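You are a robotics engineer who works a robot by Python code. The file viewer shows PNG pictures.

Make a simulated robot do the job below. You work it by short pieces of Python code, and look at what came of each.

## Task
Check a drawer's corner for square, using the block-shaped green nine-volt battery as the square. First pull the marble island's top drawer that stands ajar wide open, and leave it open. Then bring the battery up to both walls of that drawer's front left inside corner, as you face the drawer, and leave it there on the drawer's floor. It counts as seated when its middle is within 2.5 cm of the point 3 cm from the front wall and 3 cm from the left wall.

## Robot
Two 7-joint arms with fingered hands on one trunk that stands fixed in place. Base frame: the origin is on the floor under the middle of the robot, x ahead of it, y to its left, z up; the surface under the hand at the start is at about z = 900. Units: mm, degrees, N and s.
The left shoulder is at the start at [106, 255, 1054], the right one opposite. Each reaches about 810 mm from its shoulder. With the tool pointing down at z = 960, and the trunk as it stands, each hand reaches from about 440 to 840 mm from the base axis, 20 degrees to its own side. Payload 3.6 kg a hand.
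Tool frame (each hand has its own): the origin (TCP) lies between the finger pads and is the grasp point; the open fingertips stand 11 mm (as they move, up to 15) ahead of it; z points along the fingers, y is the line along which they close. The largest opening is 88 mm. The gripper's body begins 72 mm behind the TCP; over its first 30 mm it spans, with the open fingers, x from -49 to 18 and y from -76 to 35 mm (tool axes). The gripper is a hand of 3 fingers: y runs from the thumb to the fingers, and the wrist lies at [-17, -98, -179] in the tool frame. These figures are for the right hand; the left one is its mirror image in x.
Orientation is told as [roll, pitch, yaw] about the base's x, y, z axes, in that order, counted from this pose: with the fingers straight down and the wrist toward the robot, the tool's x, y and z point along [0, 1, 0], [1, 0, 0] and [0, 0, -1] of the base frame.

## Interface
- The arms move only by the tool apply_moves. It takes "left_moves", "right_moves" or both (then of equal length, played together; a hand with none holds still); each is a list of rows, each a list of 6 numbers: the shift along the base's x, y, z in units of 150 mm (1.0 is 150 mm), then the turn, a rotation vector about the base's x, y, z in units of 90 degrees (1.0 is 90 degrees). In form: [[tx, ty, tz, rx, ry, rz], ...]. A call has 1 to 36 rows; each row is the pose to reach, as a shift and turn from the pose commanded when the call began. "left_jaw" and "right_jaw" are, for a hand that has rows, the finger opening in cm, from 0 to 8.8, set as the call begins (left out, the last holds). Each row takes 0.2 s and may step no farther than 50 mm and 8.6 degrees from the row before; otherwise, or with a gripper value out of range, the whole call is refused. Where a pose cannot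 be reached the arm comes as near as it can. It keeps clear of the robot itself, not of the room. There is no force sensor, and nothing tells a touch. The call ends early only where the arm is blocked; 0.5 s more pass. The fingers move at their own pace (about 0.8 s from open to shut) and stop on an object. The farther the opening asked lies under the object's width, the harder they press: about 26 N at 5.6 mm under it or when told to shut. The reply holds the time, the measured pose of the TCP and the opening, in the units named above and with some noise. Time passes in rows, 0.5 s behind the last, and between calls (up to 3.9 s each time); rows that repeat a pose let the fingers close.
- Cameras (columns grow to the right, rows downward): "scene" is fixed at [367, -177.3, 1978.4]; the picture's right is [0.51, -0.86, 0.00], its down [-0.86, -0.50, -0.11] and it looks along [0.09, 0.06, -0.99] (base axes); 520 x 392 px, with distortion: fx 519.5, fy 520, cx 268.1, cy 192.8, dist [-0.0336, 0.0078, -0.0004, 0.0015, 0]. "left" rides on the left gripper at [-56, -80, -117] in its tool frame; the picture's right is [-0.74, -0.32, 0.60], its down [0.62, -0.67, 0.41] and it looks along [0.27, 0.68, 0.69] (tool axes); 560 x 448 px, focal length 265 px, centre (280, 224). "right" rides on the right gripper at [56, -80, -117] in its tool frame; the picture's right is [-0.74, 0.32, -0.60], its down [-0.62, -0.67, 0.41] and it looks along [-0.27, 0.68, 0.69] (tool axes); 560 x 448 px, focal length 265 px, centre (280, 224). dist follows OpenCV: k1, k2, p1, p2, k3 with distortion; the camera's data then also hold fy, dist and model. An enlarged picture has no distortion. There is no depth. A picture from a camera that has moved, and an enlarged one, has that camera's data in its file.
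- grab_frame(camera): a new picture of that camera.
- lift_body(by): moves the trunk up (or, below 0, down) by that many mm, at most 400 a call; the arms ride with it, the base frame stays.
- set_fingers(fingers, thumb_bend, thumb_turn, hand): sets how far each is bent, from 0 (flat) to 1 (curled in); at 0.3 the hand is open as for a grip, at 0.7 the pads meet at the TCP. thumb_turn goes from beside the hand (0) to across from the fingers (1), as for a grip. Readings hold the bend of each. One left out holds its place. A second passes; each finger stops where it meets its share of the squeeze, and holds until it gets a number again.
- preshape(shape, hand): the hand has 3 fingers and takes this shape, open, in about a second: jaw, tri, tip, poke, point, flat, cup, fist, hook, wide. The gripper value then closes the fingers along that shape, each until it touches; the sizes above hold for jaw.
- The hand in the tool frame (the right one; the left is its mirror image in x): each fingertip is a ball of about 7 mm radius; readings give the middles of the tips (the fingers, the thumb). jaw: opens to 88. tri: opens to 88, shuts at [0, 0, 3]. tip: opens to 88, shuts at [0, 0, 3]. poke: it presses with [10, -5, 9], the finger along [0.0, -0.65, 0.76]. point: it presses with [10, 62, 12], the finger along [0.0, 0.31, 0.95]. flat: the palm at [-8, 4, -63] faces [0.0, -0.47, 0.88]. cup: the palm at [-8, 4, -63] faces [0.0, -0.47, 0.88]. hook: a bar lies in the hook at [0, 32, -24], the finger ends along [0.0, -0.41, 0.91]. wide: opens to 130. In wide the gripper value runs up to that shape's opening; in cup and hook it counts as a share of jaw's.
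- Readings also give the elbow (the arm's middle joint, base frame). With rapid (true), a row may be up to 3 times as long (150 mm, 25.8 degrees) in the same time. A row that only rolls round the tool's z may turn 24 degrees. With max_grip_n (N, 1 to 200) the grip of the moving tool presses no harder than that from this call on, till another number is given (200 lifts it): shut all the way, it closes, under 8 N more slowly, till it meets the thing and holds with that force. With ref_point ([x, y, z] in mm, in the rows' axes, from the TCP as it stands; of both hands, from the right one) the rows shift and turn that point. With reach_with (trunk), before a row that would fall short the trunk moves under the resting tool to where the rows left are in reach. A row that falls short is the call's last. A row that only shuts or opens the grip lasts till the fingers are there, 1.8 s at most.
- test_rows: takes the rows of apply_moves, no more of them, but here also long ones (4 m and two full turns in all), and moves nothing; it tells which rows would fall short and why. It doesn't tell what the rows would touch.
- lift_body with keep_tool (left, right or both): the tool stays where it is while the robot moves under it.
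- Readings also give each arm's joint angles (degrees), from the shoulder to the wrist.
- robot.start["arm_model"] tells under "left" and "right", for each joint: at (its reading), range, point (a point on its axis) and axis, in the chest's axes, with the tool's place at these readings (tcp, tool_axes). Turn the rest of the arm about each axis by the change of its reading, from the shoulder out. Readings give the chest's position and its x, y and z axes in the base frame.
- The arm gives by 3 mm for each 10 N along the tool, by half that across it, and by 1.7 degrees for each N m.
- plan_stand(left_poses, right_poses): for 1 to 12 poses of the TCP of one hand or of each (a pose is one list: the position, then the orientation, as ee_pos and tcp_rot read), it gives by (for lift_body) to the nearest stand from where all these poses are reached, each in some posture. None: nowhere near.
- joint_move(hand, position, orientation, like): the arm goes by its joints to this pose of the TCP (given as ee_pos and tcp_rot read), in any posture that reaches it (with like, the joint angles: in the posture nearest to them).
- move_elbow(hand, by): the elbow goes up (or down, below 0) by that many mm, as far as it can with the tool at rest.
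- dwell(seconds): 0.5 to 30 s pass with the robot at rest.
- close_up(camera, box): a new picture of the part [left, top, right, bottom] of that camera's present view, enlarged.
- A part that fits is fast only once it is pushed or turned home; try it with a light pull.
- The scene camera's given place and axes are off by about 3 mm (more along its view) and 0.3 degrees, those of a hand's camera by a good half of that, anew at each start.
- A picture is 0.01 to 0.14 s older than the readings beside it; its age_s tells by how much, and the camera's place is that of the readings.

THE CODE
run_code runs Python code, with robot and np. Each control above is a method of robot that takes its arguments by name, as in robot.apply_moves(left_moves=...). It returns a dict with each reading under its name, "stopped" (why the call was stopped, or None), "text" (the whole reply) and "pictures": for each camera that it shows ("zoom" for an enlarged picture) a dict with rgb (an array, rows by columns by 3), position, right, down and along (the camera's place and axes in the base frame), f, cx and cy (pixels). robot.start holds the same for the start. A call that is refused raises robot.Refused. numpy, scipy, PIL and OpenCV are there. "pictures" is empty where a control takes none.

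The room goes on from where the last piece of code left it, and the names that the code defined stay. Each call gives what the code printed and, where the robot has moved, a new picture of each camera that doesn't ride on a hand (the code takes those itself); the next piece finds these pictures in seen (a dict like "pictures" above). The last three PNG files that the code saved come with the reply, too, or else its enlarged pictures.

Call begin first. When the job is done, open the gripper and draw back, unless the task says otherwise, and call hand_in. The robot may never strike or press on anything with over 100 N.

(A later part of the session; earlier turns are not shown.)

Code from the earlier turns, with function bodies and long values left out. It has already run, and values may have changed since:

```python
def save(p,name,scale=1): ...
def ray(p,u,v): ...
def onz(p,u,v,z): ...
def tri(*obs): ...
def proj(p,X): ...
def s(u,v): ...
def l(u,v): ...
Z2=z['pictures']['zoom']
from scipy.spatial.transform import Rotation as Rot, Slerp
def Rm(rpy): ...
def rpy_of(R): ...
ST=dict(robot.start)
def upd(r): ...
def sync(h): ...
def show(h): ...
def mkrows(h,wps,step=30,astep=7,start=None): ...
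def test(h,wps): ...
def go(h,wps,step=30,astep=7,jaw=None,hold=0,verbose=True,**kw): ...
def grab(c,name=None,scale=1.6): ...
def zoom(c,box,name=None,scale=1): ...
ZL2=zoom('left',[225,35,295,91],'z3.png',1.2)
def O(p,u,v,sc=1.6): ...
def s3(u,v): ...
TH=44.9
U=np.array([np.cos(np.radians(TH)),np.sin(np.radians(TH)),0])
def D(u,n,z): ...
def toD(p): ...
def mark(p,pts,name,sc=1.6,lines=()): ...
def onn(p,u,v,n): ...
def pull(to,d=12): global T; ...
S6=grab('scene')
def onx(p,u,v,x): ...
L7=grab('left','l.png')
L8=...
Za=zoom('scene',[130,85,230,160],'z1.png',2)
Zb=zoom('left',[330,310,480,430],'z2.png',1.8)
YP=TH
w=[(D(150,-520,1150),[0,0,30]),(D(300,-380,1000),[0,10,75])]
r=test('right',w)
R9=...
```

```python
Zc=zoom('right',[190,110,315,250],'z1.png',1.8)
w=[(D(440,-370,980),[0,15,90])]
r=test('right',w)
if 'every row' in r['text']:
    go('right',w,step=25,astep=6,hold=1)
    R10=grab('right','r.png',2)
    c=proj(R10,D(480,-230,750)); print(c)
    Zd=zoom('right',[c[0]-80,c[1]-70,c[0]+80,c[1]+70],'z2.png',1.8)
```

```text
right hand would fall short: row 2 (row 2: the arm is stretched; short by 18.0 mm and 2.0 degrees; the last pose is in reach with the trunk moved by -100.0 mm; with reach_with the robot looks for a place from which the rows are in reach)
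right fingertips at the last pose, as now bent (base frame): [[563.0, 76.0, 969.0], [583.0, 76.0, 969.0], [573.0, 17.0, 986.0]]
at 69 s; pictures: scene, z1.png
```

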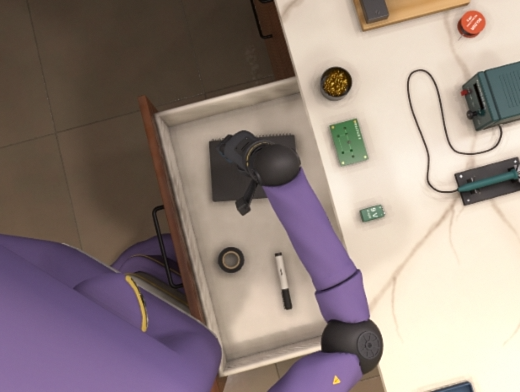

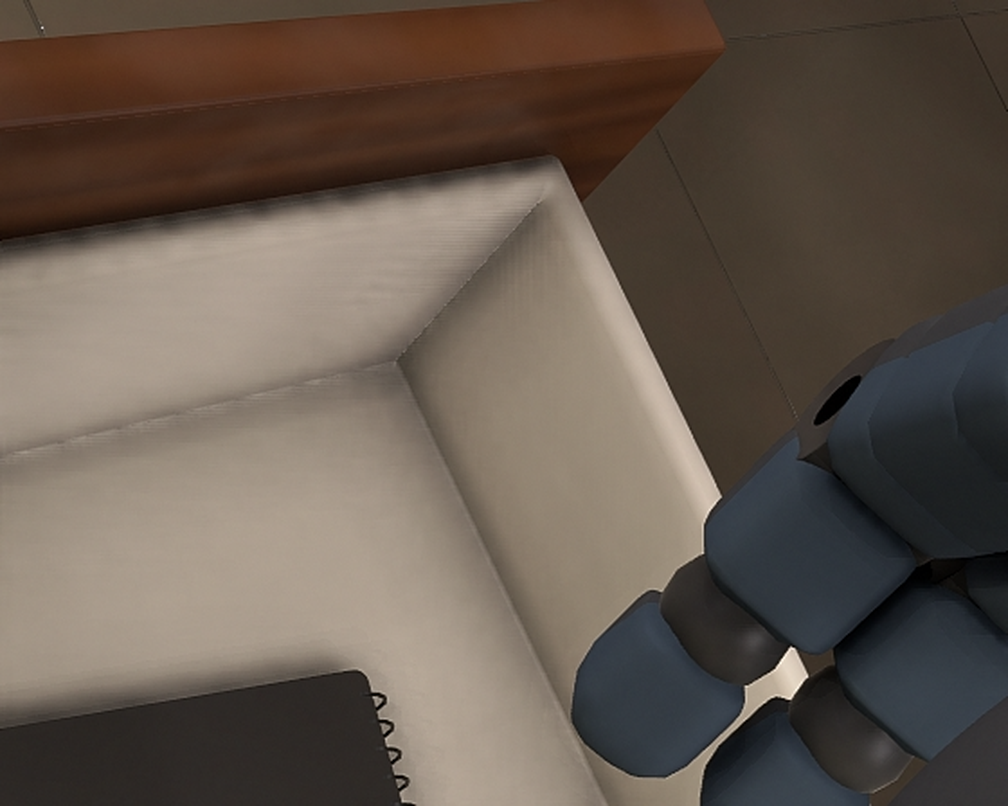

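```python
w=[(D(420,-320,900),[0,0,65])]
r=test('right',w)
if 'every row' in r['text']:
    go('right',w,step=20,astep=6,hold=1)
    R10=grab('right','r.png',2)
    c=proj(R10,D(480,-230,750)); print(c)
    Zd=zoom('right',[c[0]-80,c[1]-70,c[0]+80,c[1]+70],'z2.png',1.8)
```

```text
every row is in reach
right fingertips at the last pose, as now bent (base frame): [[527.0, 100.0, 897.0], [545.0, 92.0, 897.0], [511.0, 41.0, 898.0]]
right pos [523.5, 69.1, 900.5] rot [0.0, 0.2, 65.0] w 44.4 q [57.4, 1.0, -71.8, 55.0, 63.5, -47.2, -19.5] elb [297.3, -231.4, 1135.4] stopped None t 71.0
err [ 0.1 -0.7  0.5] chest [17.7, 1.9, 1306.7]
[179.94324702 215.68620571]
at 71 s; pictures: scene, r.png, z2.png
```

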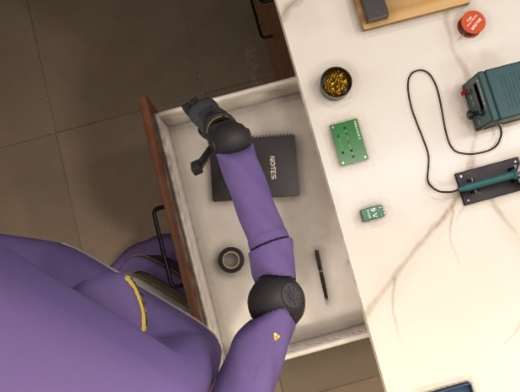

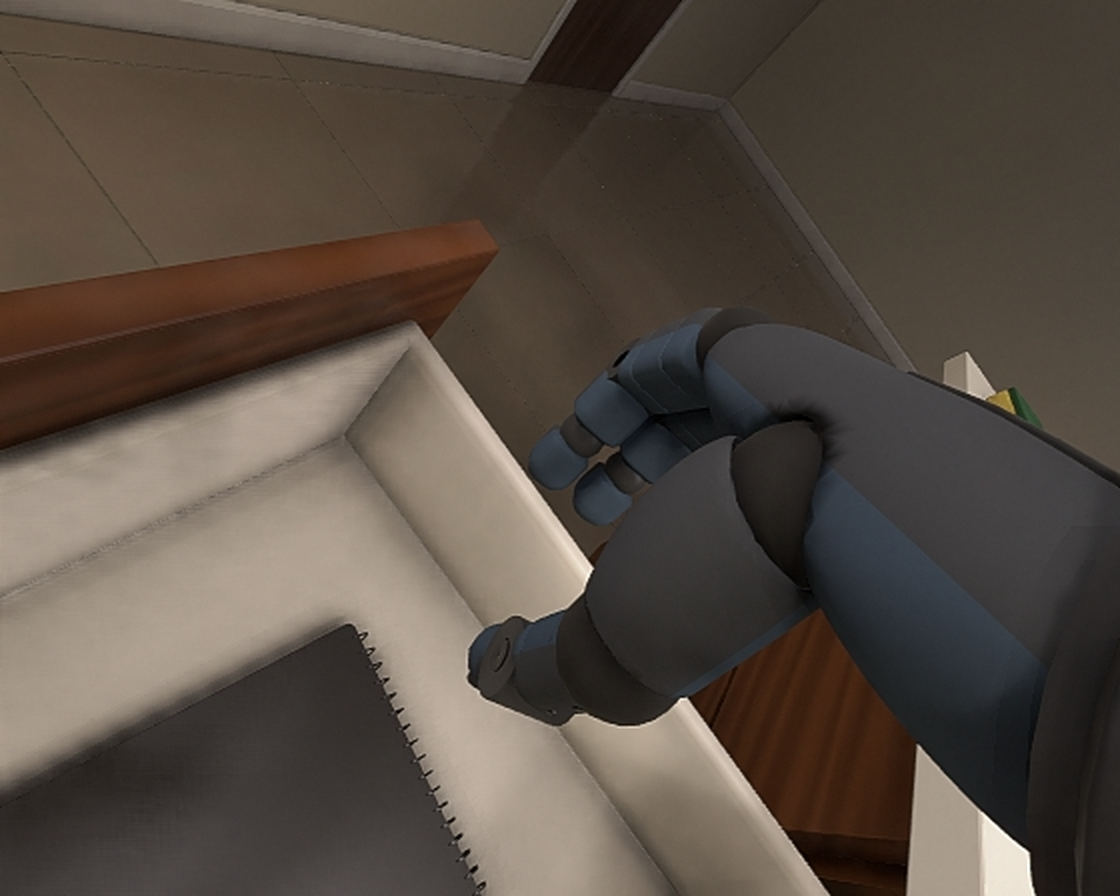

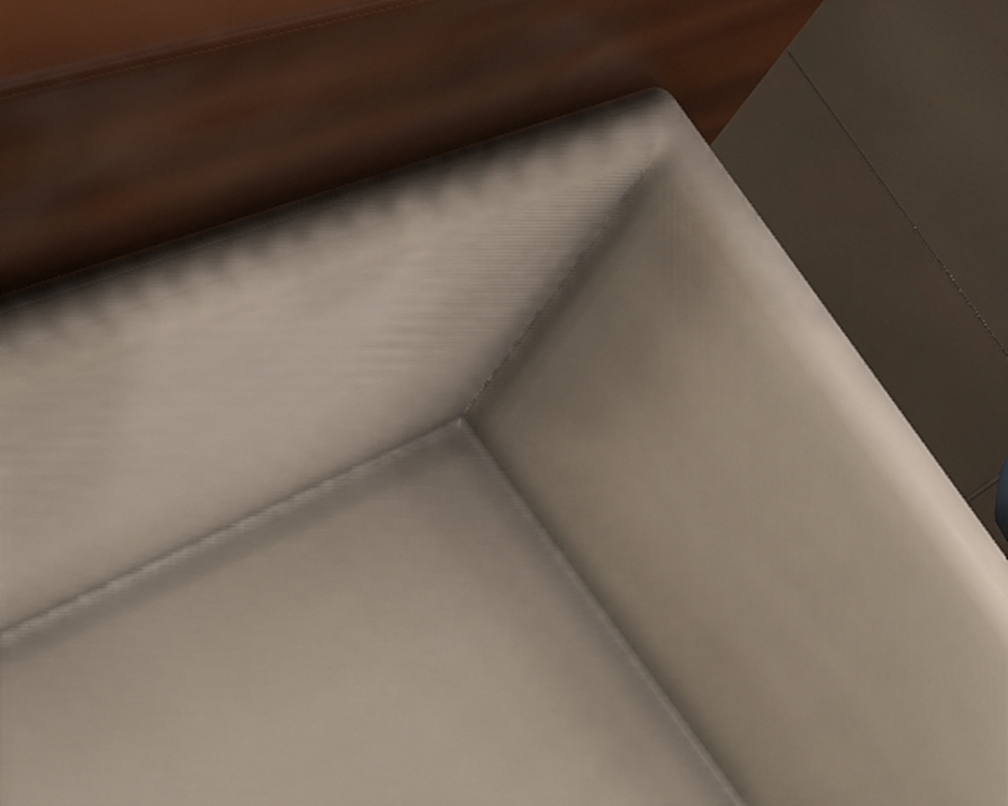

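```python
def TD(*obs):
    X,e=tri(*obs); return toD(X),e
a,b,c=O(Zc,399,360,1.8),O(Zd,464,417,1.8),O(Za,397,441,2)
print('floor corner',TD(a,b),TD(a,b,c),TD(a,c),TD(b,c))
print('outer top',TD(O(Zc,556,155,1.8),O(Zd,664,87,1.8)))
print('panel inner top',TD(O(Zc,724,47,1.8),O(R10,498,249,2),O(Zb,583,745,1.8)))
print('nb corner',TD(O(Zc,365,669,1.8),O(R10,353,622,2),O(Za,819,585,2)), TD(O(Zc,365,669,1.8),O(R10,353,622,2),O(Zb,70,80,1.8)))
print('nb corner2',TD(O(R9,252,488,2),O(L8,682,462,2),O(L7,718,312)))
print('back floor corner',TD(O(R9,666,762,2),O(L7,472,268)))
w=[(D(330,-380,1020),[0,0,55]),(D(120,-580,1040),[0,10,TH])]
r=test('right',w)
if 'every row' in r['text']:
    go('right',w,step=25,astep=6,hold=1)
    R11=grab('right','r.png',2)
    c=proj(R11,D(150,-607,915)); print(c)
    Ze=zoom('right',[c[0]-50,c[1]-40,c[0]+50,c[1]+40],'z2.png',1.8)
```

```text
floor corner (array([ 483.6, -221.9,  726.9]), [0.2, 0.2]) (array([ 488.4, -219.7,  719.2]), [0.5, 0.5, 0.2]) (array([ 488.3, -219.5,  719.8]), [0.3, 0.3]) (array([ 489.3, -219.5,  716.9]), [0.0, 0.0])
outer top (array([ 487.9, -213.5,  831.3]), [0.3, 0.3])
panel inner top (array([ 531. , -206.8,  862.9]), [1.2, 1.0, 2.2])
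nb corner (array([ 425.4, -311.1,  731.1]), [0.4, 1.5, 1.6]) (array([ 423.3, -312. ,  734.9]), [0.6, 0.2, 0.4])
nb corner2 (array([ 276.7, -284.2,  732.1]), [0.7, 1.7, 1.9])
back floor corner (array([ 475.7, -623.3,  743.5]), [0.2, 0.2])
every row is in reach
right fingertips at the last pose, as now bent (base frame): [[508.0, -299.0, 1032.0], [522.0, -313.0, 1032.0], [473.0, -349.0, 1043.0]]
right pos [494.0, -327.8, 1040.7] rot [0.0, 10.1, 44.9] w 44.4 q [60.9, 59.4, -60.1, 95.3, 81.6, -67.3, -14.8] elb [196.5, -513.3, 1227.7] stopped None t 76.0
err [-0.4 -1.7  0.7] chest [17.8, 0.7, 1308.0]
[243.48701483 281.92144164]
at 76 s; pictures: scene, r.png, z2.png
```

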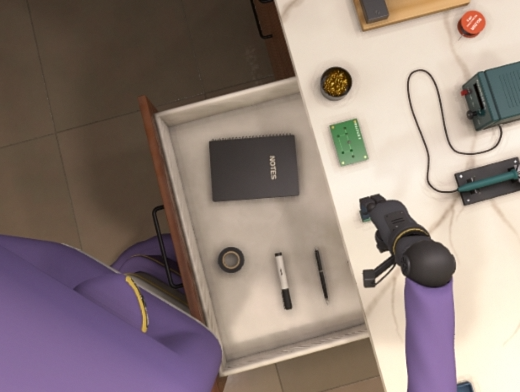

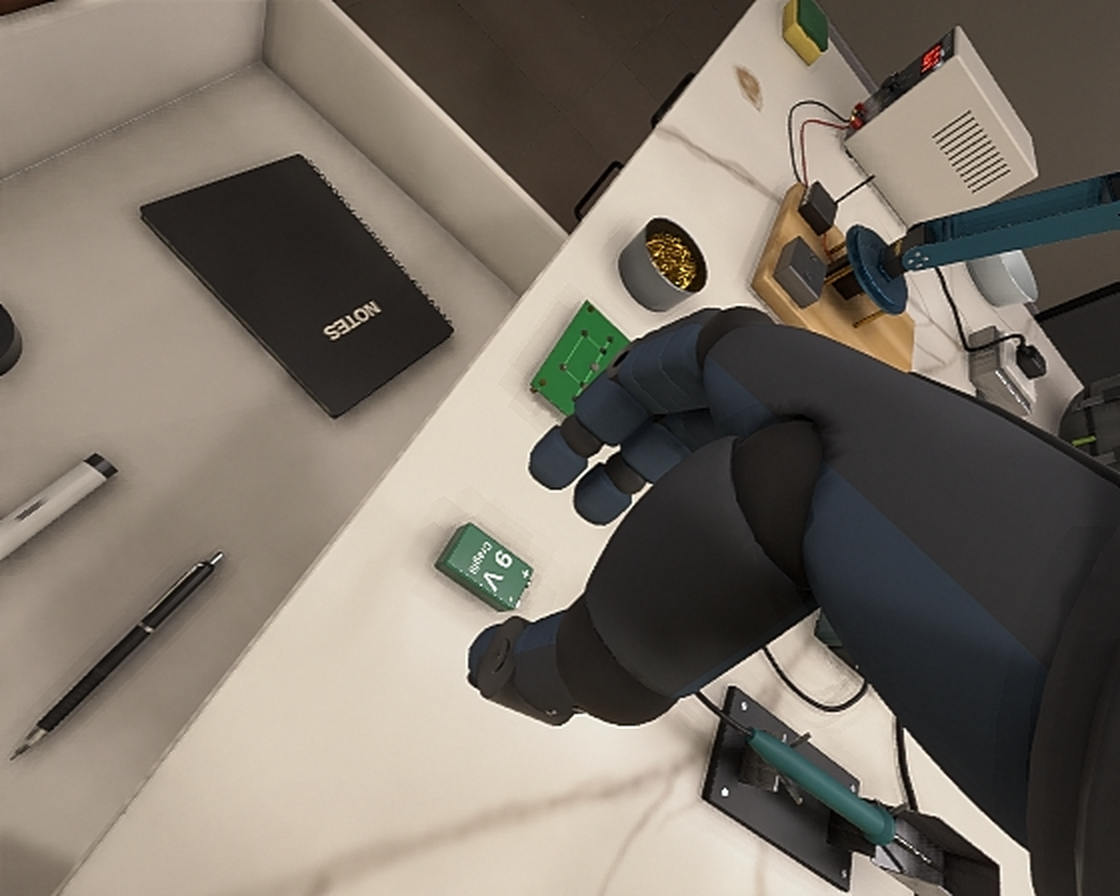

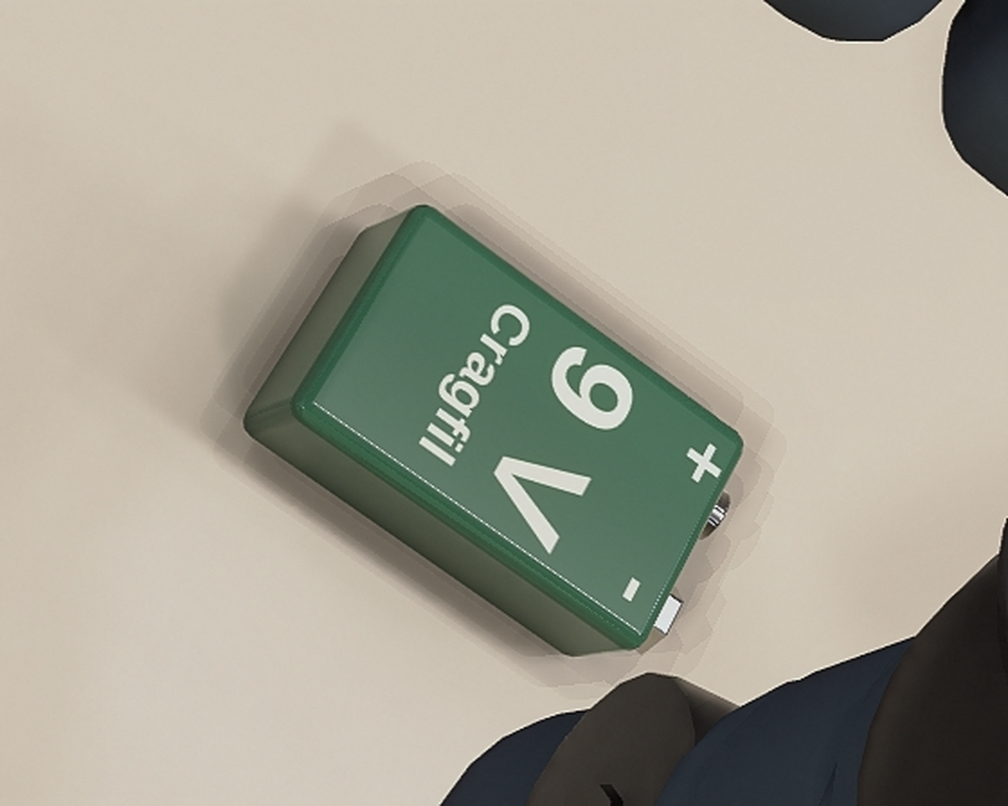

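```python
for e,b,a in [((422,203),(330,306),(375,164)),((745,440),(176,240),(442,145)),((641,651),(256,114),(453,184)),((293,412),(417,172),(386,202))]:
    print(TD(O(Ze,*e,1.8),O(ZL2,*b,1.2)),TD(O(Ze,*e,1.8),O(ZL2,*b,1.2),O(Z2,*a,1)))
print('bottomA',TD(O(Ze,360,232,1.8),O(ZL2,378,376,1.2)),'bottomD',TD(O(Ze,242,425,1.8),O(ZL2,465,243,1.2)))
print('9 centre',TD(O(Ze,550,553,1.8),O(ZL2,308,191,1.2)),'plus',TD(O(Ze,704,463,1.8),O(ZL2,198,217,1.2)))
print('floor corner',TD(O(Zc,399,360,1.8),O(Zd,464,417,1.8),O(R11,262,62,2)))
print('nb',TD(O(Zc,365,669,1.8),O(R10,353,622,2),O(R11,301,153,2)), TD(O(R9,252,488,2),O(R11,140,207,2)))
```

```text
(array([ 159.1, -585.3,  924.7]), [0.6, 0.6]) (array([ 161.3, -585.8,  924.1]), [2.3, 1.8, 3.7])
(array([ 159.3, -627.6,  925.6]), [0.7, 0.7]) (array([ 161.7, -629. ,  924.5]), [2.5, 2.3, 4.3])
(array([ 135.4, -628.3,  925.3]), [0.7, 0.7]) (array([ 137.2, -629.2,  924.7]), [2.2, 1.7, 3.5])
(array([ 134.9, -585.7,  924.5]), [0.6, 0.6]) (array([ 136.9, -586. ,  924.2]), [2.3, 1.5, 3.6])
bottomA (array([ 159.3, -585.7,  909. ]), [1.2, 1.2]) bottomD (array([ 135.2, -585.7,  909.7]), [0.5, 0.5])
9 centre (array([ 140.2, -617.6,  917.1]), [0.2, 0.2]) plus (array([ 154.7, -624.7,  926.3]), [0.9, 0.9])
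floor corner (array([ 486.7, -219.6,  720.6]), [0.8, 1.0, 1.6])
nb (array([ 422.1, -311.5,  735.9]), [0.5, 1.1, 1.6]) (array([ 275.4, -286.2,  738.9]), [0.1, 0.1])
at 76 s; pictures: none, as the robot has not moved
```

```python
def ori(yaw,pitch=0,lean=0):
    # yaw/pitch as usual; lean>0 tips the wrist away from the drawer front (toward -N)
    return Rot.from_rotvec(np.radians(lean)*U).as_matrix()@Rm([0,pitch,yaw])
print(toD(-ori(TH,0,10)[:,2]*100))
tipL=np.array([0,55,6.])
for pit,lean in [(10,15),(20,14),(0,16)]:
    Rr=ori(TH,pit,lean)
    pts=[D(320,-262,729),D(452,-244,729)]
    print(pit,lean,robot.plan_stand(left_poses=[list(map(float,q-Rr@tipL))+list(map(float,rpy_of(Rr))) for q in pts])['text'])
    test('left',[([420,200,1080],[0,0,0]),(D(340,-300,980),Rr),(pts[0]-Rr@tipL,None),(pts[1]-Rr@tipL,None)])
for u,n,dy,lean in [(370,-262,15,5),(350,-260,15,5),(350,-260,10,10),(330,-260,10,10)]:
    print('R',u,n,dy,lean); test('right',[(D(147,-607,921),ori(TH,0,lean)),(D(147,-607,1000),None),(D(u,n-40,980),ori(TH+dy,0,lean)),(D(u,n,733),None)])
```

```text
[ -0.  -17.4  98.5]
10 15 by: -200.0
every row is in reach
left fingertips at the last pose, as now bent (base frame): [[477.0, 115.0, 736.0], [464.0, 129.0, 741.0], [441.0, 89.0, 747.0]]
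20 14 by: -200.0
every row is in reach
left fingertips at the last pose, as now bent (base frame): [[479.0, 116.0, 742.0], [466.0, 130.0, 746.0], [446.0, 90.0, 760.0]]
0 16 by: -200.0
left hand would fall short: row 9, 10 (row 9: the arm would meet the robot's body; short by 32.0 mm and 0.0 degrees; another posture of the arm reaches the last pose; with reach_with the robot looks for a place from which the rows are in reach)
left fingertips at the last pose, as now bent (base frame): [[475.0, 116.0, 730.0], [462.0, 129.0, 736.0], [437.0, 90.0, 734.0]]
R 370 -262 15 5
every row is in reach
right fingertips at the last pose, as now bent (base frame): [[453.0, 106.0, 732.0], [471.0, 96.0, 730.0], [432.0, 48.0, 730.0]]
R 350 -260 15 5
every row is in reach
right fingertips at the last pose, as now bent (base frame): [[438.0, 93.0, 732.0], [455.0, 83.0, 730.0], [416.0, 35.0, 730.0]]
R 350 -260 10 10
every row is in reach
right fingertips at the last pose, as now bent (base frame): [[440.0, 93.0, 733.0], [457.0, 81.0, 729.0], [413.0, 37.0, 730.0]]
R 330 -260 10 10
every row is in reach
right fingertips at the last pose, as now bent (base frame): [[426.0, 78.0, 733.0], [442.0, 67.0, 729.0], [399.0, 23.0, 730.0]]
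at 76 s; pictures: scene
```

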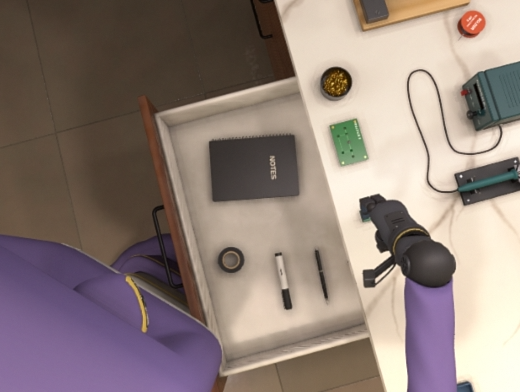

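```python
RG=ori(TH,0,8); PB=D(147.3,-607,922.5)
go('right',[(PB+[0,0,70],RG),(PB+[0,0,35],None)],step=15,astep=4,hold=2)
print(ST['right_fingertips'])
R12=grab('right')
def boxlines(c,yawd=0,dims=(26,45,17)):
    Rz=Rot.from_euler('z',TH+yawd,degrees=True).as_matrix()
    P={(i,j,k):c+Rz@(np.array([i,j,k])*np.array(dims)/2) for i in(-1,1) for j in(-1,1) for k in(-1,1)}
    return [(P[a],P[b]) for a in P for b in P if a<b and sum(x!=y for x,y in zip(a,b))==1]
c=proj(R12,D(147,-607,917))
Zf=zoom('right',[c[0]-80,c[1]-70,c[0]+80,c[1]+60])
mark(Zf,[],'z1.png',1.8,lines=boxlines(D(147.3,-606.8,917)))
```

```text
right pos [531.6, -326.3, 956.3] rot [7.9, 0.2, 44.7] w 44.4 q [51.3, 50.8, -55.9, 73.7, 93.6, -55.6, -35.5] elb [209.4, -483.3, 1178.2] stopped None t 78.0
err [-1.2 -0.3 -1.2] chest [17.9, 0.7, 1308.0]
[[9.8, 30.0, 2.8], [-9.7, 29.5, 2.9], [0.2, -31.2, 2.5]]
at 78 s; pictures: scene, z1.png
```

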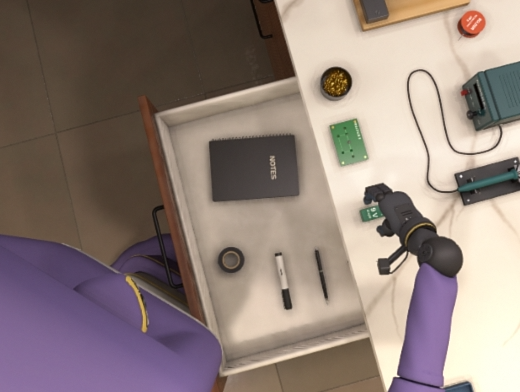

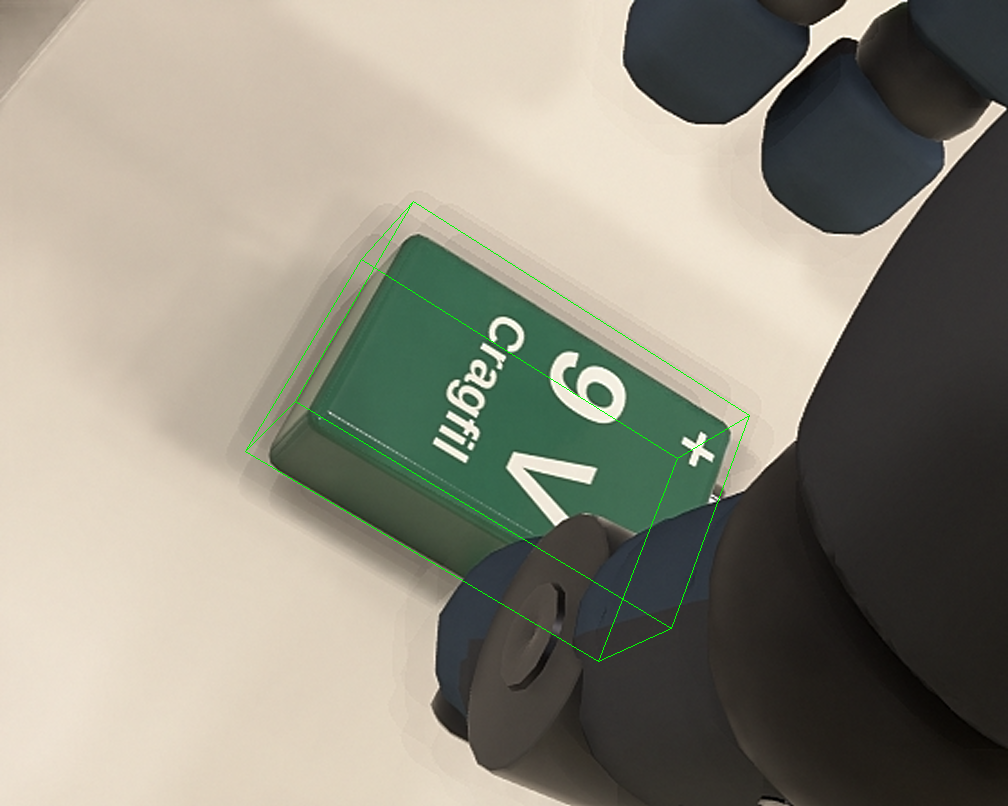

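```python
PB=D(147,-607.5,922)
go('right',[(PB,None)],step=7,hold=2)
go('right',[(PB,None)],jaw=0,hold=5,max_grip_n=14)
print(ST['right_fingertips'])
PICK=(np.array(ST['right_ee_pos']),Rm(ST['right_tcp_rot']))
c=proj(grab('right'),D(147,-607,917)); BOX=[c[0]-80,c[1]-70,c[0]+80,c[1]+60]
Zg=zoom('right',BOX); mark(Zg,[],'z1.png',1.4,lines=boxlines(D(147,-607,917)))
go('right',[(PB+[0,0,10],None),(PB+[0,0,50],None)],step=10,hold=1)
print(ST['right_fingertips'])
Zh=zoom('right',BOX,'z2.png',1.4)
```

```text
right pos [533.2, -328.4, 922.1] rot [7.9, 0.2, 44.7] w 44.4 q [48.8, 47.7, -55.6, 68.4, 94.0, -53.3, -40.3] elb [214.9, -469.6, 1161.4] stopped None t 79.7
err [ 0.3 -1.8  0.1] chest [17.9, 0.8, 1308.0]
right pos [534.4, -328.2, 925.4] rot [7.7, 0.0, 44.8] w 15.4 q [49.1, 47.9, -55.5, 68.6, 94.0, -53.4, -40.0] elb [211.3, -470.2, 1164.4] stopped None t 82.2
err [ 1.5 -1.6  3.4] chest [18.2, 1.0, 1307.5]
[[10.4, 11.7, 1.9], [-10.2, 12.1, 2.3], [1.1, -13.3, 3.1]]
right pos [532.5, -327.0, 972.3] rot [7.7, 0.4, 44.7] w 16.0 q [53.0, 52.0, -56.5, 75.6, 93.8, -56.5, -33.6] elb [207.2, -484.3, 1183.1] stopped None t 83.6
err [-0.4 -0.4  0.3] chest [18.8, 0.3, 1306.2]
[[10.4, 11.7, 1.9], [-10.2, 12.1, 2.3], [1.1, -11.8, 0.8]]
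at 84 s; pictures: scene, z1.png, z2.png
```

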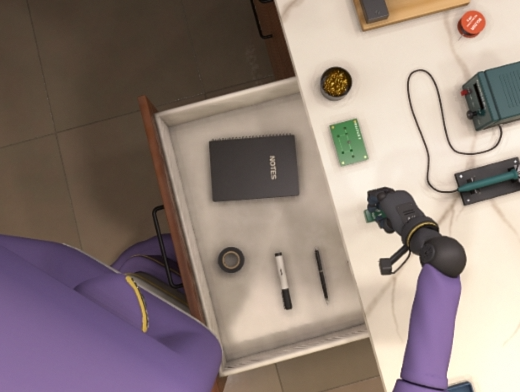

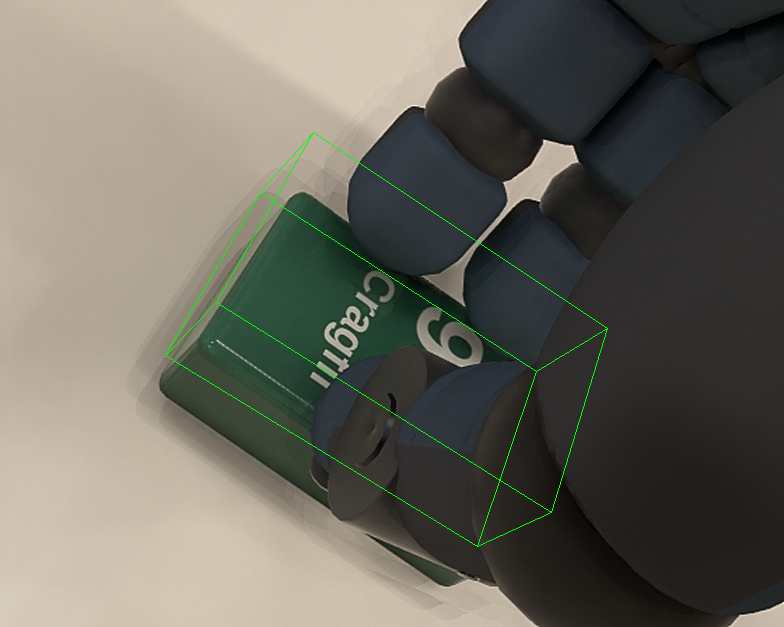

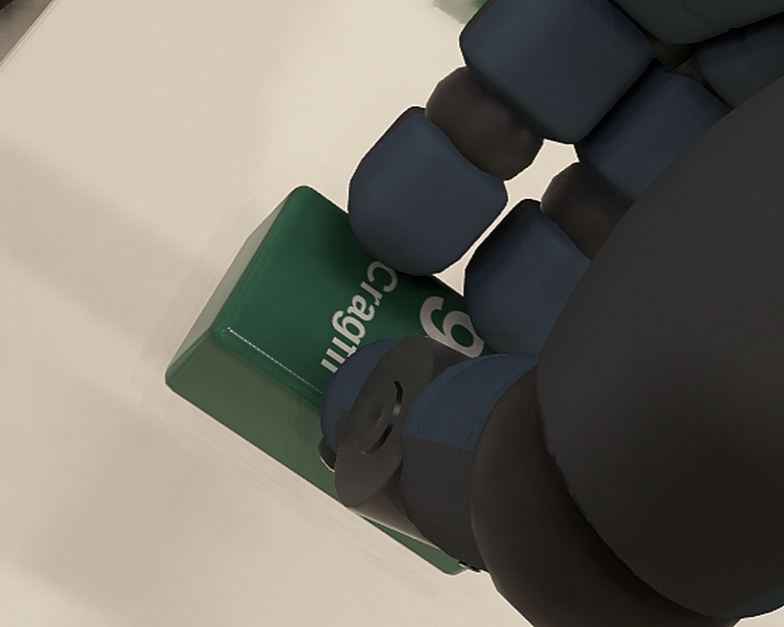

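```python
print('A',TD(O(Ze,422,203,1.8),O(Zf,415,233,1.8)),TD(O(Zf,415,233,1.8),O(ZL2,330,306,1.2)),TD(O(Zf,415,233,1.8),O(Z2,375,164,1)))
print('Db',TD(O(Ze,242,425,1.8),O(Zf,270,457,1.8)),TD(O(Zf,270,457,1.8),O(ZL2,465,243,1.2)))
print('plus',TD(O(Ze,704,463,1.8),O(Zf,698,448,1.8)),TD(O(Zf,698,448,1.8),O(ZL2,198,217,1.2)))
print('A grip',TD(O(Zg,300,191,1.4),O(Zf,415,233,1.8)),'Db grip',TD(O(Zg,159,385,1.4),O(Zf,270,457,1.8)))
for z in (916,920,924): print(z,[toD(onz(*O(Zg,*q,1.4),z)) for q in [(300,191),(200,348)]],[toD(onz(*O(Zf,*q,1.8),z)) for q in [(415,233),(308,425)]])
Lx=grab('left'); c=proj(Lx,D(147,-607,965)); print(c)
if 0<c[0]<560 and 0<c[1]<448: zoom('left',[max(0,c[0]-35),max(0,c[1]-28),c[0]+35,c[1]+28],'z1.png',1.5)
zoom('scene',[345,180,425,245],'z2.png',1.6);
```

```text
A (array([ 161.8, -587. ,  917. ]), [0.2, 0.2]) (array([ 158.7, -586.8,  923.6]), [0.6, 0.6]) (array([ 165.1, -588.2,  911.8]), [0.4, 0.4])
Db (array([ 137.1, -587.2,  902.8]), [0.4, 0.4]) (array([ 135.1, -586.9,  909. ]), [0.2, 0.2])
plus (array([ 156.4, -626.8,  920. ]), [0.2, 0.2]) (array([ 154.4, -625.8,  925.4]), [1.0, 1.0])
A grip (array([ 183.3, -592.4,  880.3]), [0.9, 0.9]) Db grip (array([ 169.9, -596.2,  821.8]), [0.1, 0.1])
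916 [array([ 158.4, -588. ,  916. ]), array([ 133.3, -586.7,  916. ])] [array([ 162.6, -587.3,  916. ]), array([ 137. , -587.7,  916. ])]
920 [array([ 155.7, -587.4,  920. ]), array([ 131.3, -586.2,  920. ])] [array([ 160.3, -586.9,  920. ]), array([ 135.2, -587.2,  920. ])]
924 [array([ 152.9, -586.9,  924. ]), array([ 129.3, -585.6,  924. ])] [array([ 157.9, -586.4,  924. ]), array([ 133.5, -586.8,  924. ])]
[372.61967706 -55.48160032]
at 84 s; pictures: z2.png
```

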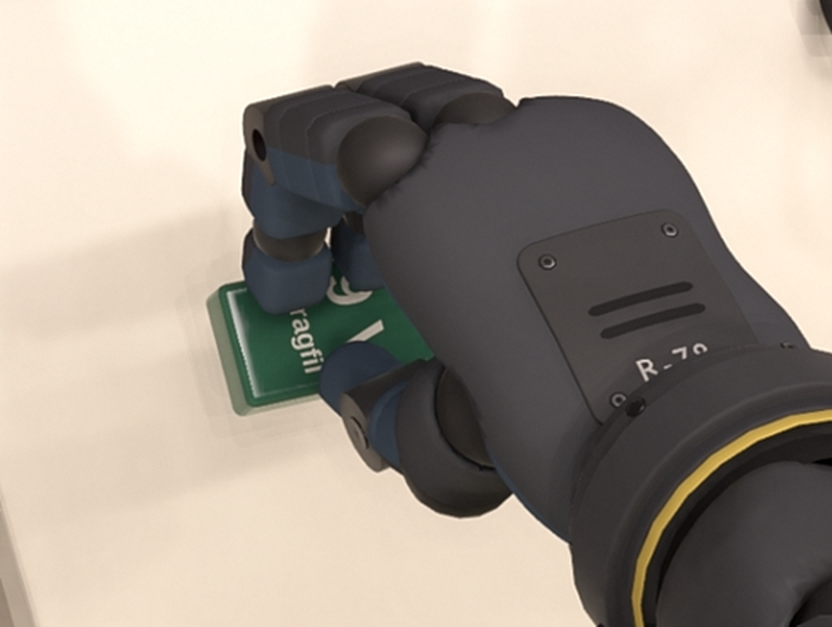

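```python
go('right',[(PB+[0,0,12],None)],step=8)
go('right',[(PB+[0,0,3],None)],step=3,hold=2)
Zi=zoom('right',BOX,'z1.png',1.2)
go('right',[(PB+[0,0,3],None)],jaw=4.5,hold=5)
Zj=zoom('right',BOX); mark(Zj,[],'z2.png',1.8,lines=boxlines(D(149.5,-608,909)))
```

```text
right pos [532.8, -327.6, 934.1] rot [8.0, 0.3, 44.8] w 0.0 q [50.0, 49.1, -56.2, 70.5, 94.2, -53.9, -38.4] elb [212.8, -476.1, 1165.4] stopped None t 85.1
err [-0.1 -1.   0.1] chest [18.9, 0.3, 1306.2]
right pos [533.6, -327.6, 923.9] rot [8.0, 0.3, 44.8] w 0.0 q [49.3, 48.2, -56.2, 69.1, 94.2, -53.3, -39.6] elb [211.7, -469.4, 1165.5] stopped None t 86.3
err [ 0.7 -1.  -1.1] chest [18.9, 0.4, 1306.2]
right pos [533.6, -327.5, 923.9] rot [8.0, 0.3, 44.8] w 44.3 q [49.4, 48.2, -56.2, 69.1, 94.2, -53.3, -39.6] elb [211.7, -469.4, 1165.5] stopped None t 88.5
err [ 0.7 -0.9 -1.1] chest [18.9, 0.4, 1306.2]
at 89 s; pictures: scene, z1.png, z2.png
```

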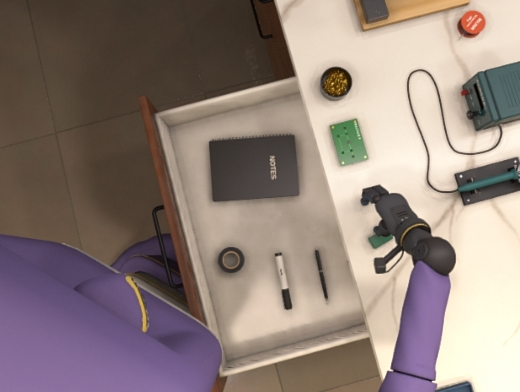

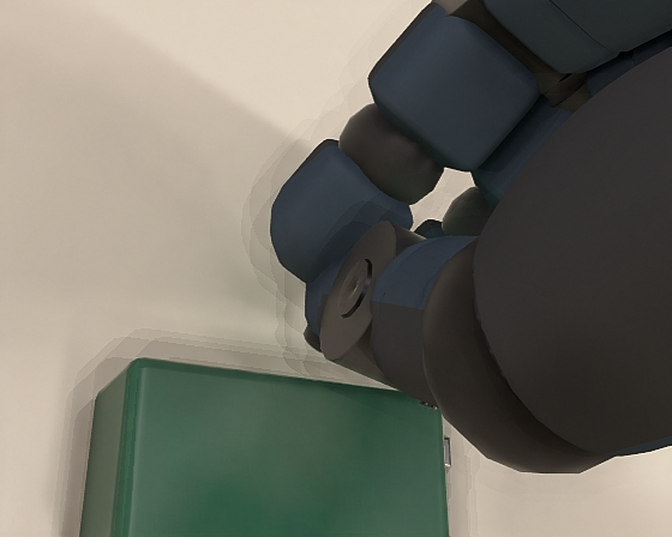

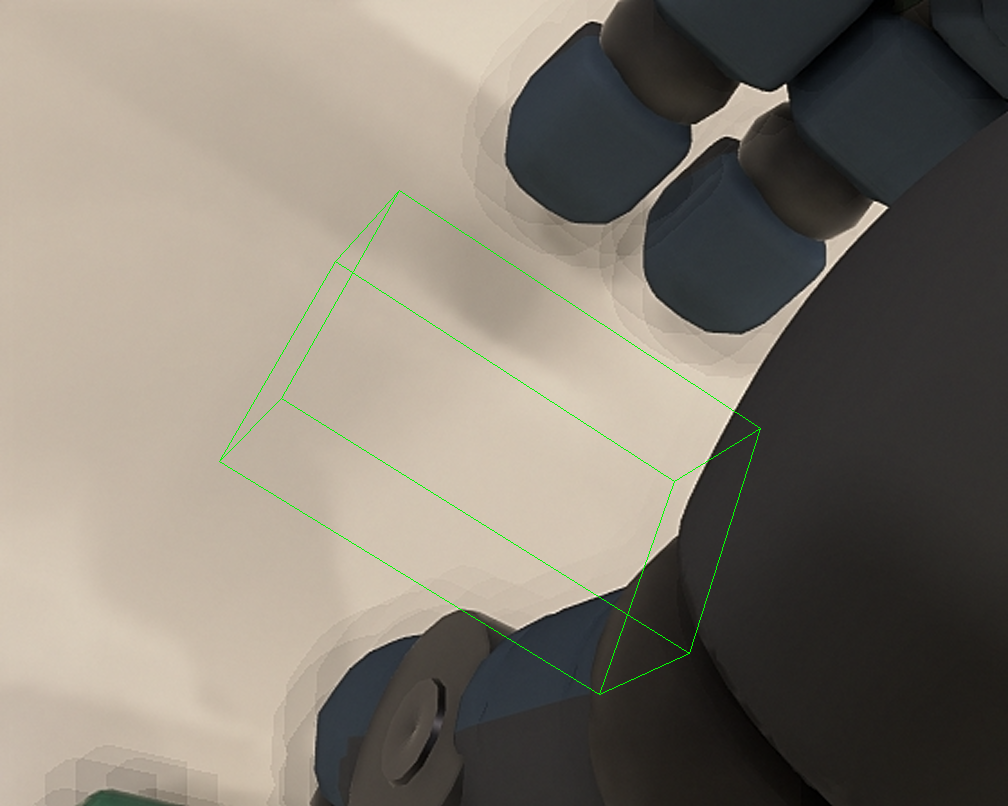

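```python
go('right',[(PB+[0,0,20],None),(PB+[0,0,90],None)],step=12)
go('right',[(D(40,-590,1000),ori(TH,0,0))],step=20,hold=2)
Ra=grab('right'); c=proj(Ra,D(92,-610,910)); print(c)
Zk=zoom('right',[c[0]-60,c[1]-48,c[0]+60,c[1]+48],'z1.png',1.8)
go('right',[(D(130,-570,985),ori(TH+10,0,0))],step=20,hold=2)
Rb=grab('right'); c=proj(Rb,D(92,-610,910)); print(c)
Zl=zoom('right',[c[0]-70,c[1]-56,c[0]+70,min(447,c[1]+56)],'z2.png',1.8)
```

```text
right pos [533.1, -327.9, 1010.9] rot [7.8, 0.2, 44.7] w 44.4 q [56.1, 54.0, -55.7, 79.2, 93.8, -60.1, -29.8] elb [210.3, -490.9, 1203.2] stopped None t 90.5
err [ 0.2 -1.3 -1.1] chest [18.9, 0.1, 1307.7]
right pos [446.1, -391.1, 999.8] rot [-0.1, 0.0, 45.2] w 44.4 q [41.7, 75.2, -53.3, 99.7, 95.6, -46.3, -32.7] elb [114.6, -549.5, 1239.5] stopped None t 92.5
err [ 1.3 -1.4 -0.2] chest [18.4, -0.3, 1307.7]
[252.25898456 269.32145162]
right pos [494.5, -312.5, 985.7] rot [0.0, 0.3, 55.3] w 44.4 q [50.6, 58.5, -57.4, 90.9, 89.8, -54.2, -35.4] elb [182.3, -508.4, 1196.7] stopped None t 94.1
err [ 0.1 -0.5  0.7] chest [18.6, -0.1, 1307.6]
[222.15694566 384.42580397]
at 94 s; pictures: scene, z1.png, z2.png
```

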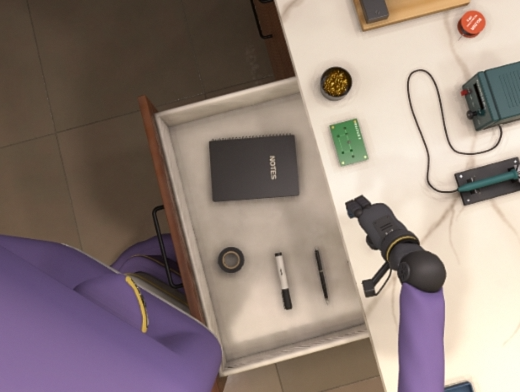

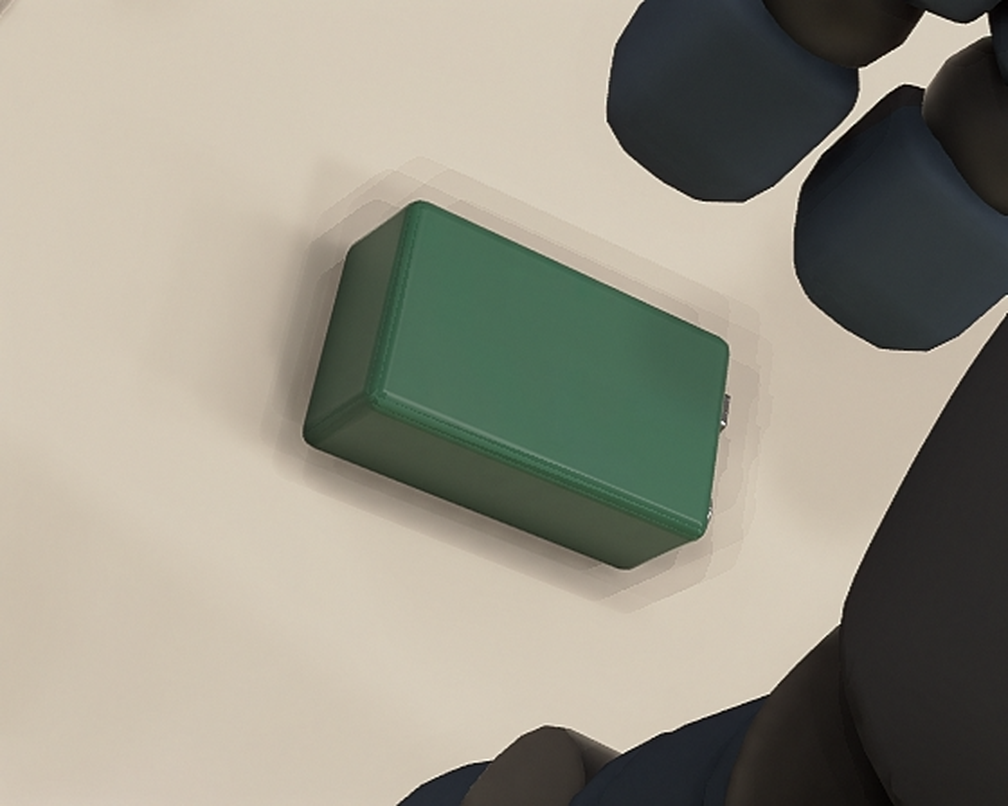

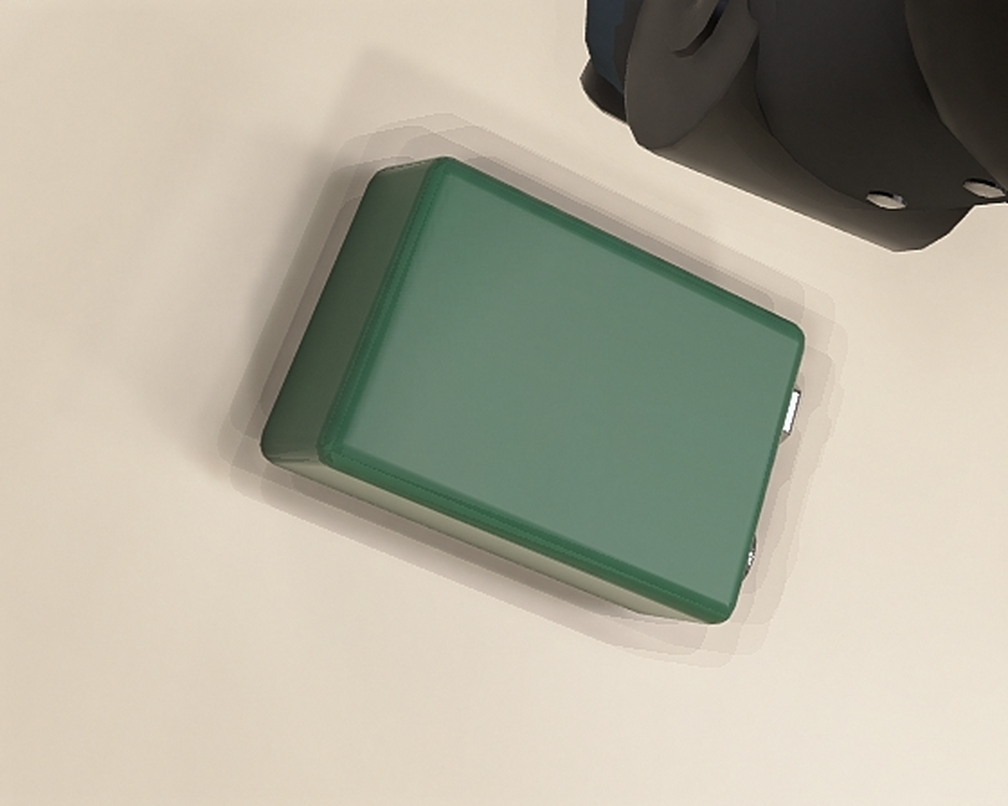

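```python
pts=[]
for a,b in [((415,201),(441,156)),((729,343),(806,328)),((704,541),(725,624)),((369,402),(320,460))]:
    X,e=tri(O(Zk,*a,1.8),O(Zl,*b,1.8)); pts.append(X); print(toD(X),e, toD(onz(*O(Zk,*a,1.8),916.5)),toD(onz(*O(Zl,*b,1.8),916.5)))
print('bottom',TD(O(Zk,302,438,1.8),O(Zl,260,453,1.8)),TD(O(Zk,349,248,1.8),O(Zl,373,174,1.8)))
pts=np.array(pts); BC=pts.mean(0)
ax=(pts[0]+pts[3]-pts[1]-pts[2])/2; print(toD(BC),np.linalg.norm(ax),np.degrees(np.arctan2(ax[1],ax[0]))-90,np.linalg.norm(pts[0]-pts[3]))
```

```text
[ 101.7 -587.7  916.8] [0.6, 0.6] [ 101.7 -587.1  916.5] [ 102.  -588.4  916.5]
[ 113.6 -629.6  917.1] [0.7, 0.7] [ 113.7 -629.2  916.5] [ 114.1 -630.7  916.5]
[  88.9 -636.   917.9] [0.6, 0.6] [  89.5 -636.1  916.5] [  89.4 -637.4  916.5]
[  77.1 -593.9  918.5] [0.7, 0.7] [  78.  -593.8  916.5] [  77.6 -595.4  916.5]
bottom (array([  77.3, -593.7,  904.2]), [0.9, 0.9]) (array([ 100.8, -587.4,  902.9]), [0.6, 0.6])
[  95.3 -611.8  917.6] 43.63080906882197 60.70305099469934 25.489998038446366
at 94 s; pictures: none, as the robot has not moved
```

```python
BY=60.7
RG=Rot.from_euler('z',BY-TH,degrees=True).as_matrix()@ori(TH,0,6)
PB=D(95.7,-612.5,914)
go('right',[(PB+[0,0,60],RG),(PB+[0,0,25],None)],step=15,astep=4,hold=1)
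go('right',[(PB,None)],step=5,hold=2)
Zm=zoom('right',BOX); mark(Zm,[],'z1.png',1.5,lines=boxlines(D(95.5,-612.2,909.3),BY-TH))
go('right',[(PB,None)],jaw=1.8,hold=5,max_grip_n=20)
print(ST['right_fingertips'])
Zn=zoom('right',BOX); mark(Zn,[],'z2.png',1.5,lines=boxlines(D(95.5,-612.2,909.3),BY-TH))
```

```text
right pos [499.7, -366.7, 939.8] rot [6.1, 0.1, 60.6] w 44.4 q [48.9, 52.5, -54.0, 67.8, 102.8, -64.0, -60.9] elb [201.1, -487.8, 1176.3] stopped None t 95.8
err [-0.4 -0.4  0.8] chest [18.9, -0.1, 1307.6]
right pos [500.0, -366.4, 913.1] rot [6.1, 0.1, 60.6] w 44.4 q [47.3, 50.2, -53.7, 63.9, 102.8, -62.8, -64.2] elb [204.2, -478.4, 1166.1] stopped None t 97.4
err [-0.1 -0.1 -0.9] chest [18.8, -0.1, 1307.6]
right pos [499.9, -366.6, 913.0] rot [6.1, 0.1, 60.6] w 21.3 q [47.3, 50.3, -53.8, 64.0, 102.8, -62.8, -64.2] elb [204.2, -478.4, 1166.1] stopped None t 99.2
err [-0.2 -0.3 -1. ] chest [18.9, -0.1, 1307.6]
[[10.0, 17.6, 3.4], [-9.5, 17.9, 3.1], [0.3, -17.9, 2.1]]
at 99 s; pictures: scene, z1.png, z2.png
```

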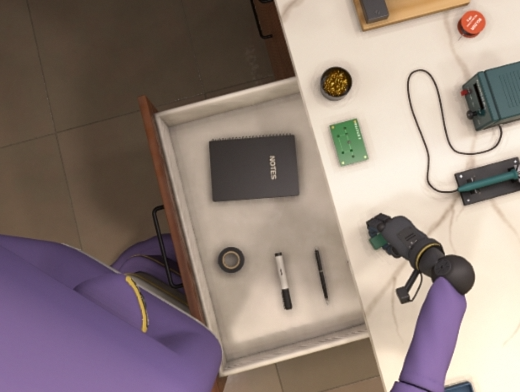

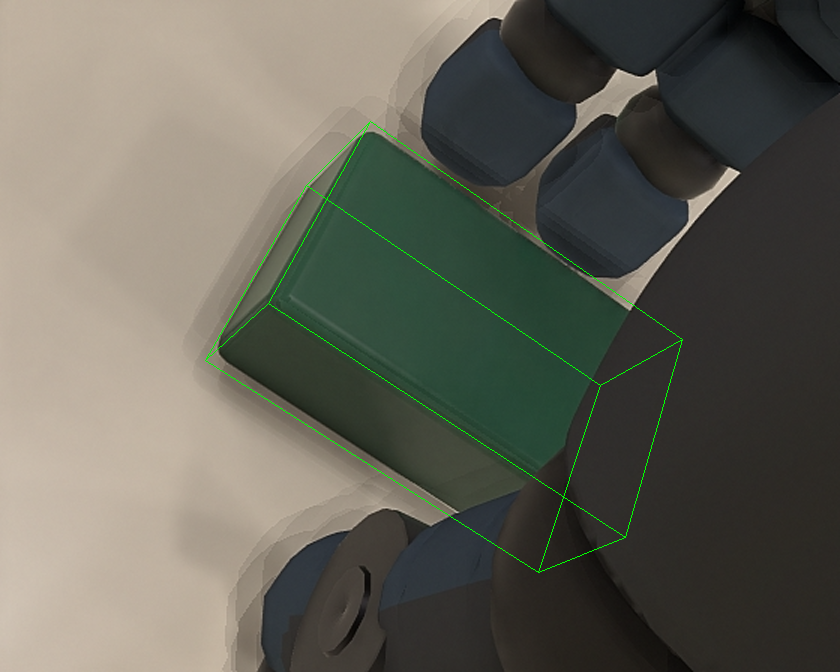

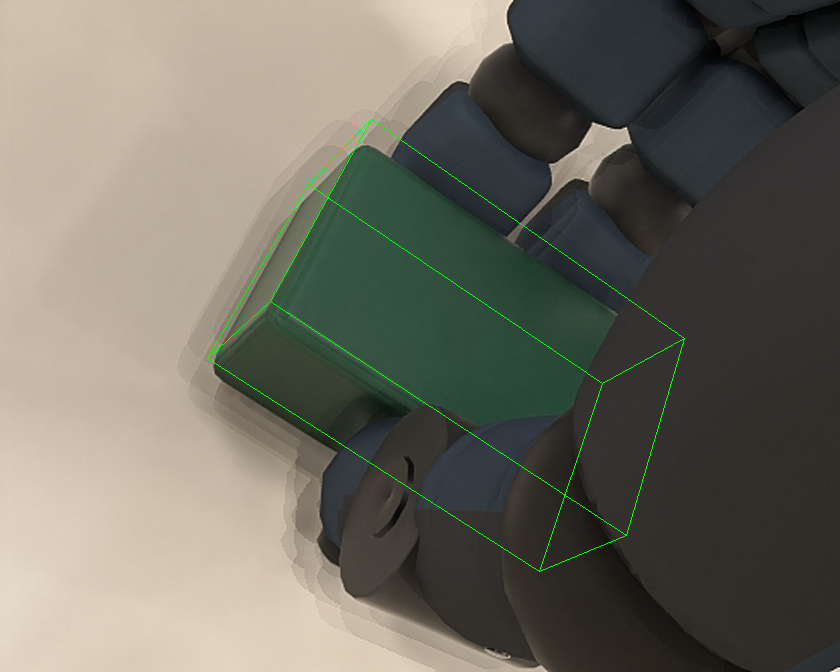

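```python
go('right',[(PB+[0,0,8],None)],step=4,hold=2)
Zo=zoom('right',BOX,'z1.png',1.3); print(ST['right_fingertips'])
upd(robot.dwell(seconds=5)); print(ST['right_width'],ST['right_fingertips'])
Zp=zoom('right',BOX,'z2.png',1.3)
```

```text
right pos [501.3, -368.0, 921.1] rot [6.1, 0.2, 60.6] w 21.3 q [47.7, 50.9, -53.6, 65.0, 102.6, -63.3, -63.3] elb [203.2, -480.8, 1170.0] stopped None t 100.1
err [ 1.2 -1.7 -0.9] chest [18.9, -0.1, 1307.6]
[[10.0, 17.6, 3.4], [-9.5, 17.9, 3.1], [0.3, -17.9, 2.1]]
21.3 [[10.0, 17.6, 3.4], [-9.5, 17.9, 3.1], [0.3, -17.9, 2.1]]
at 105 s; pictures: scene, z1.png, z2.png
```

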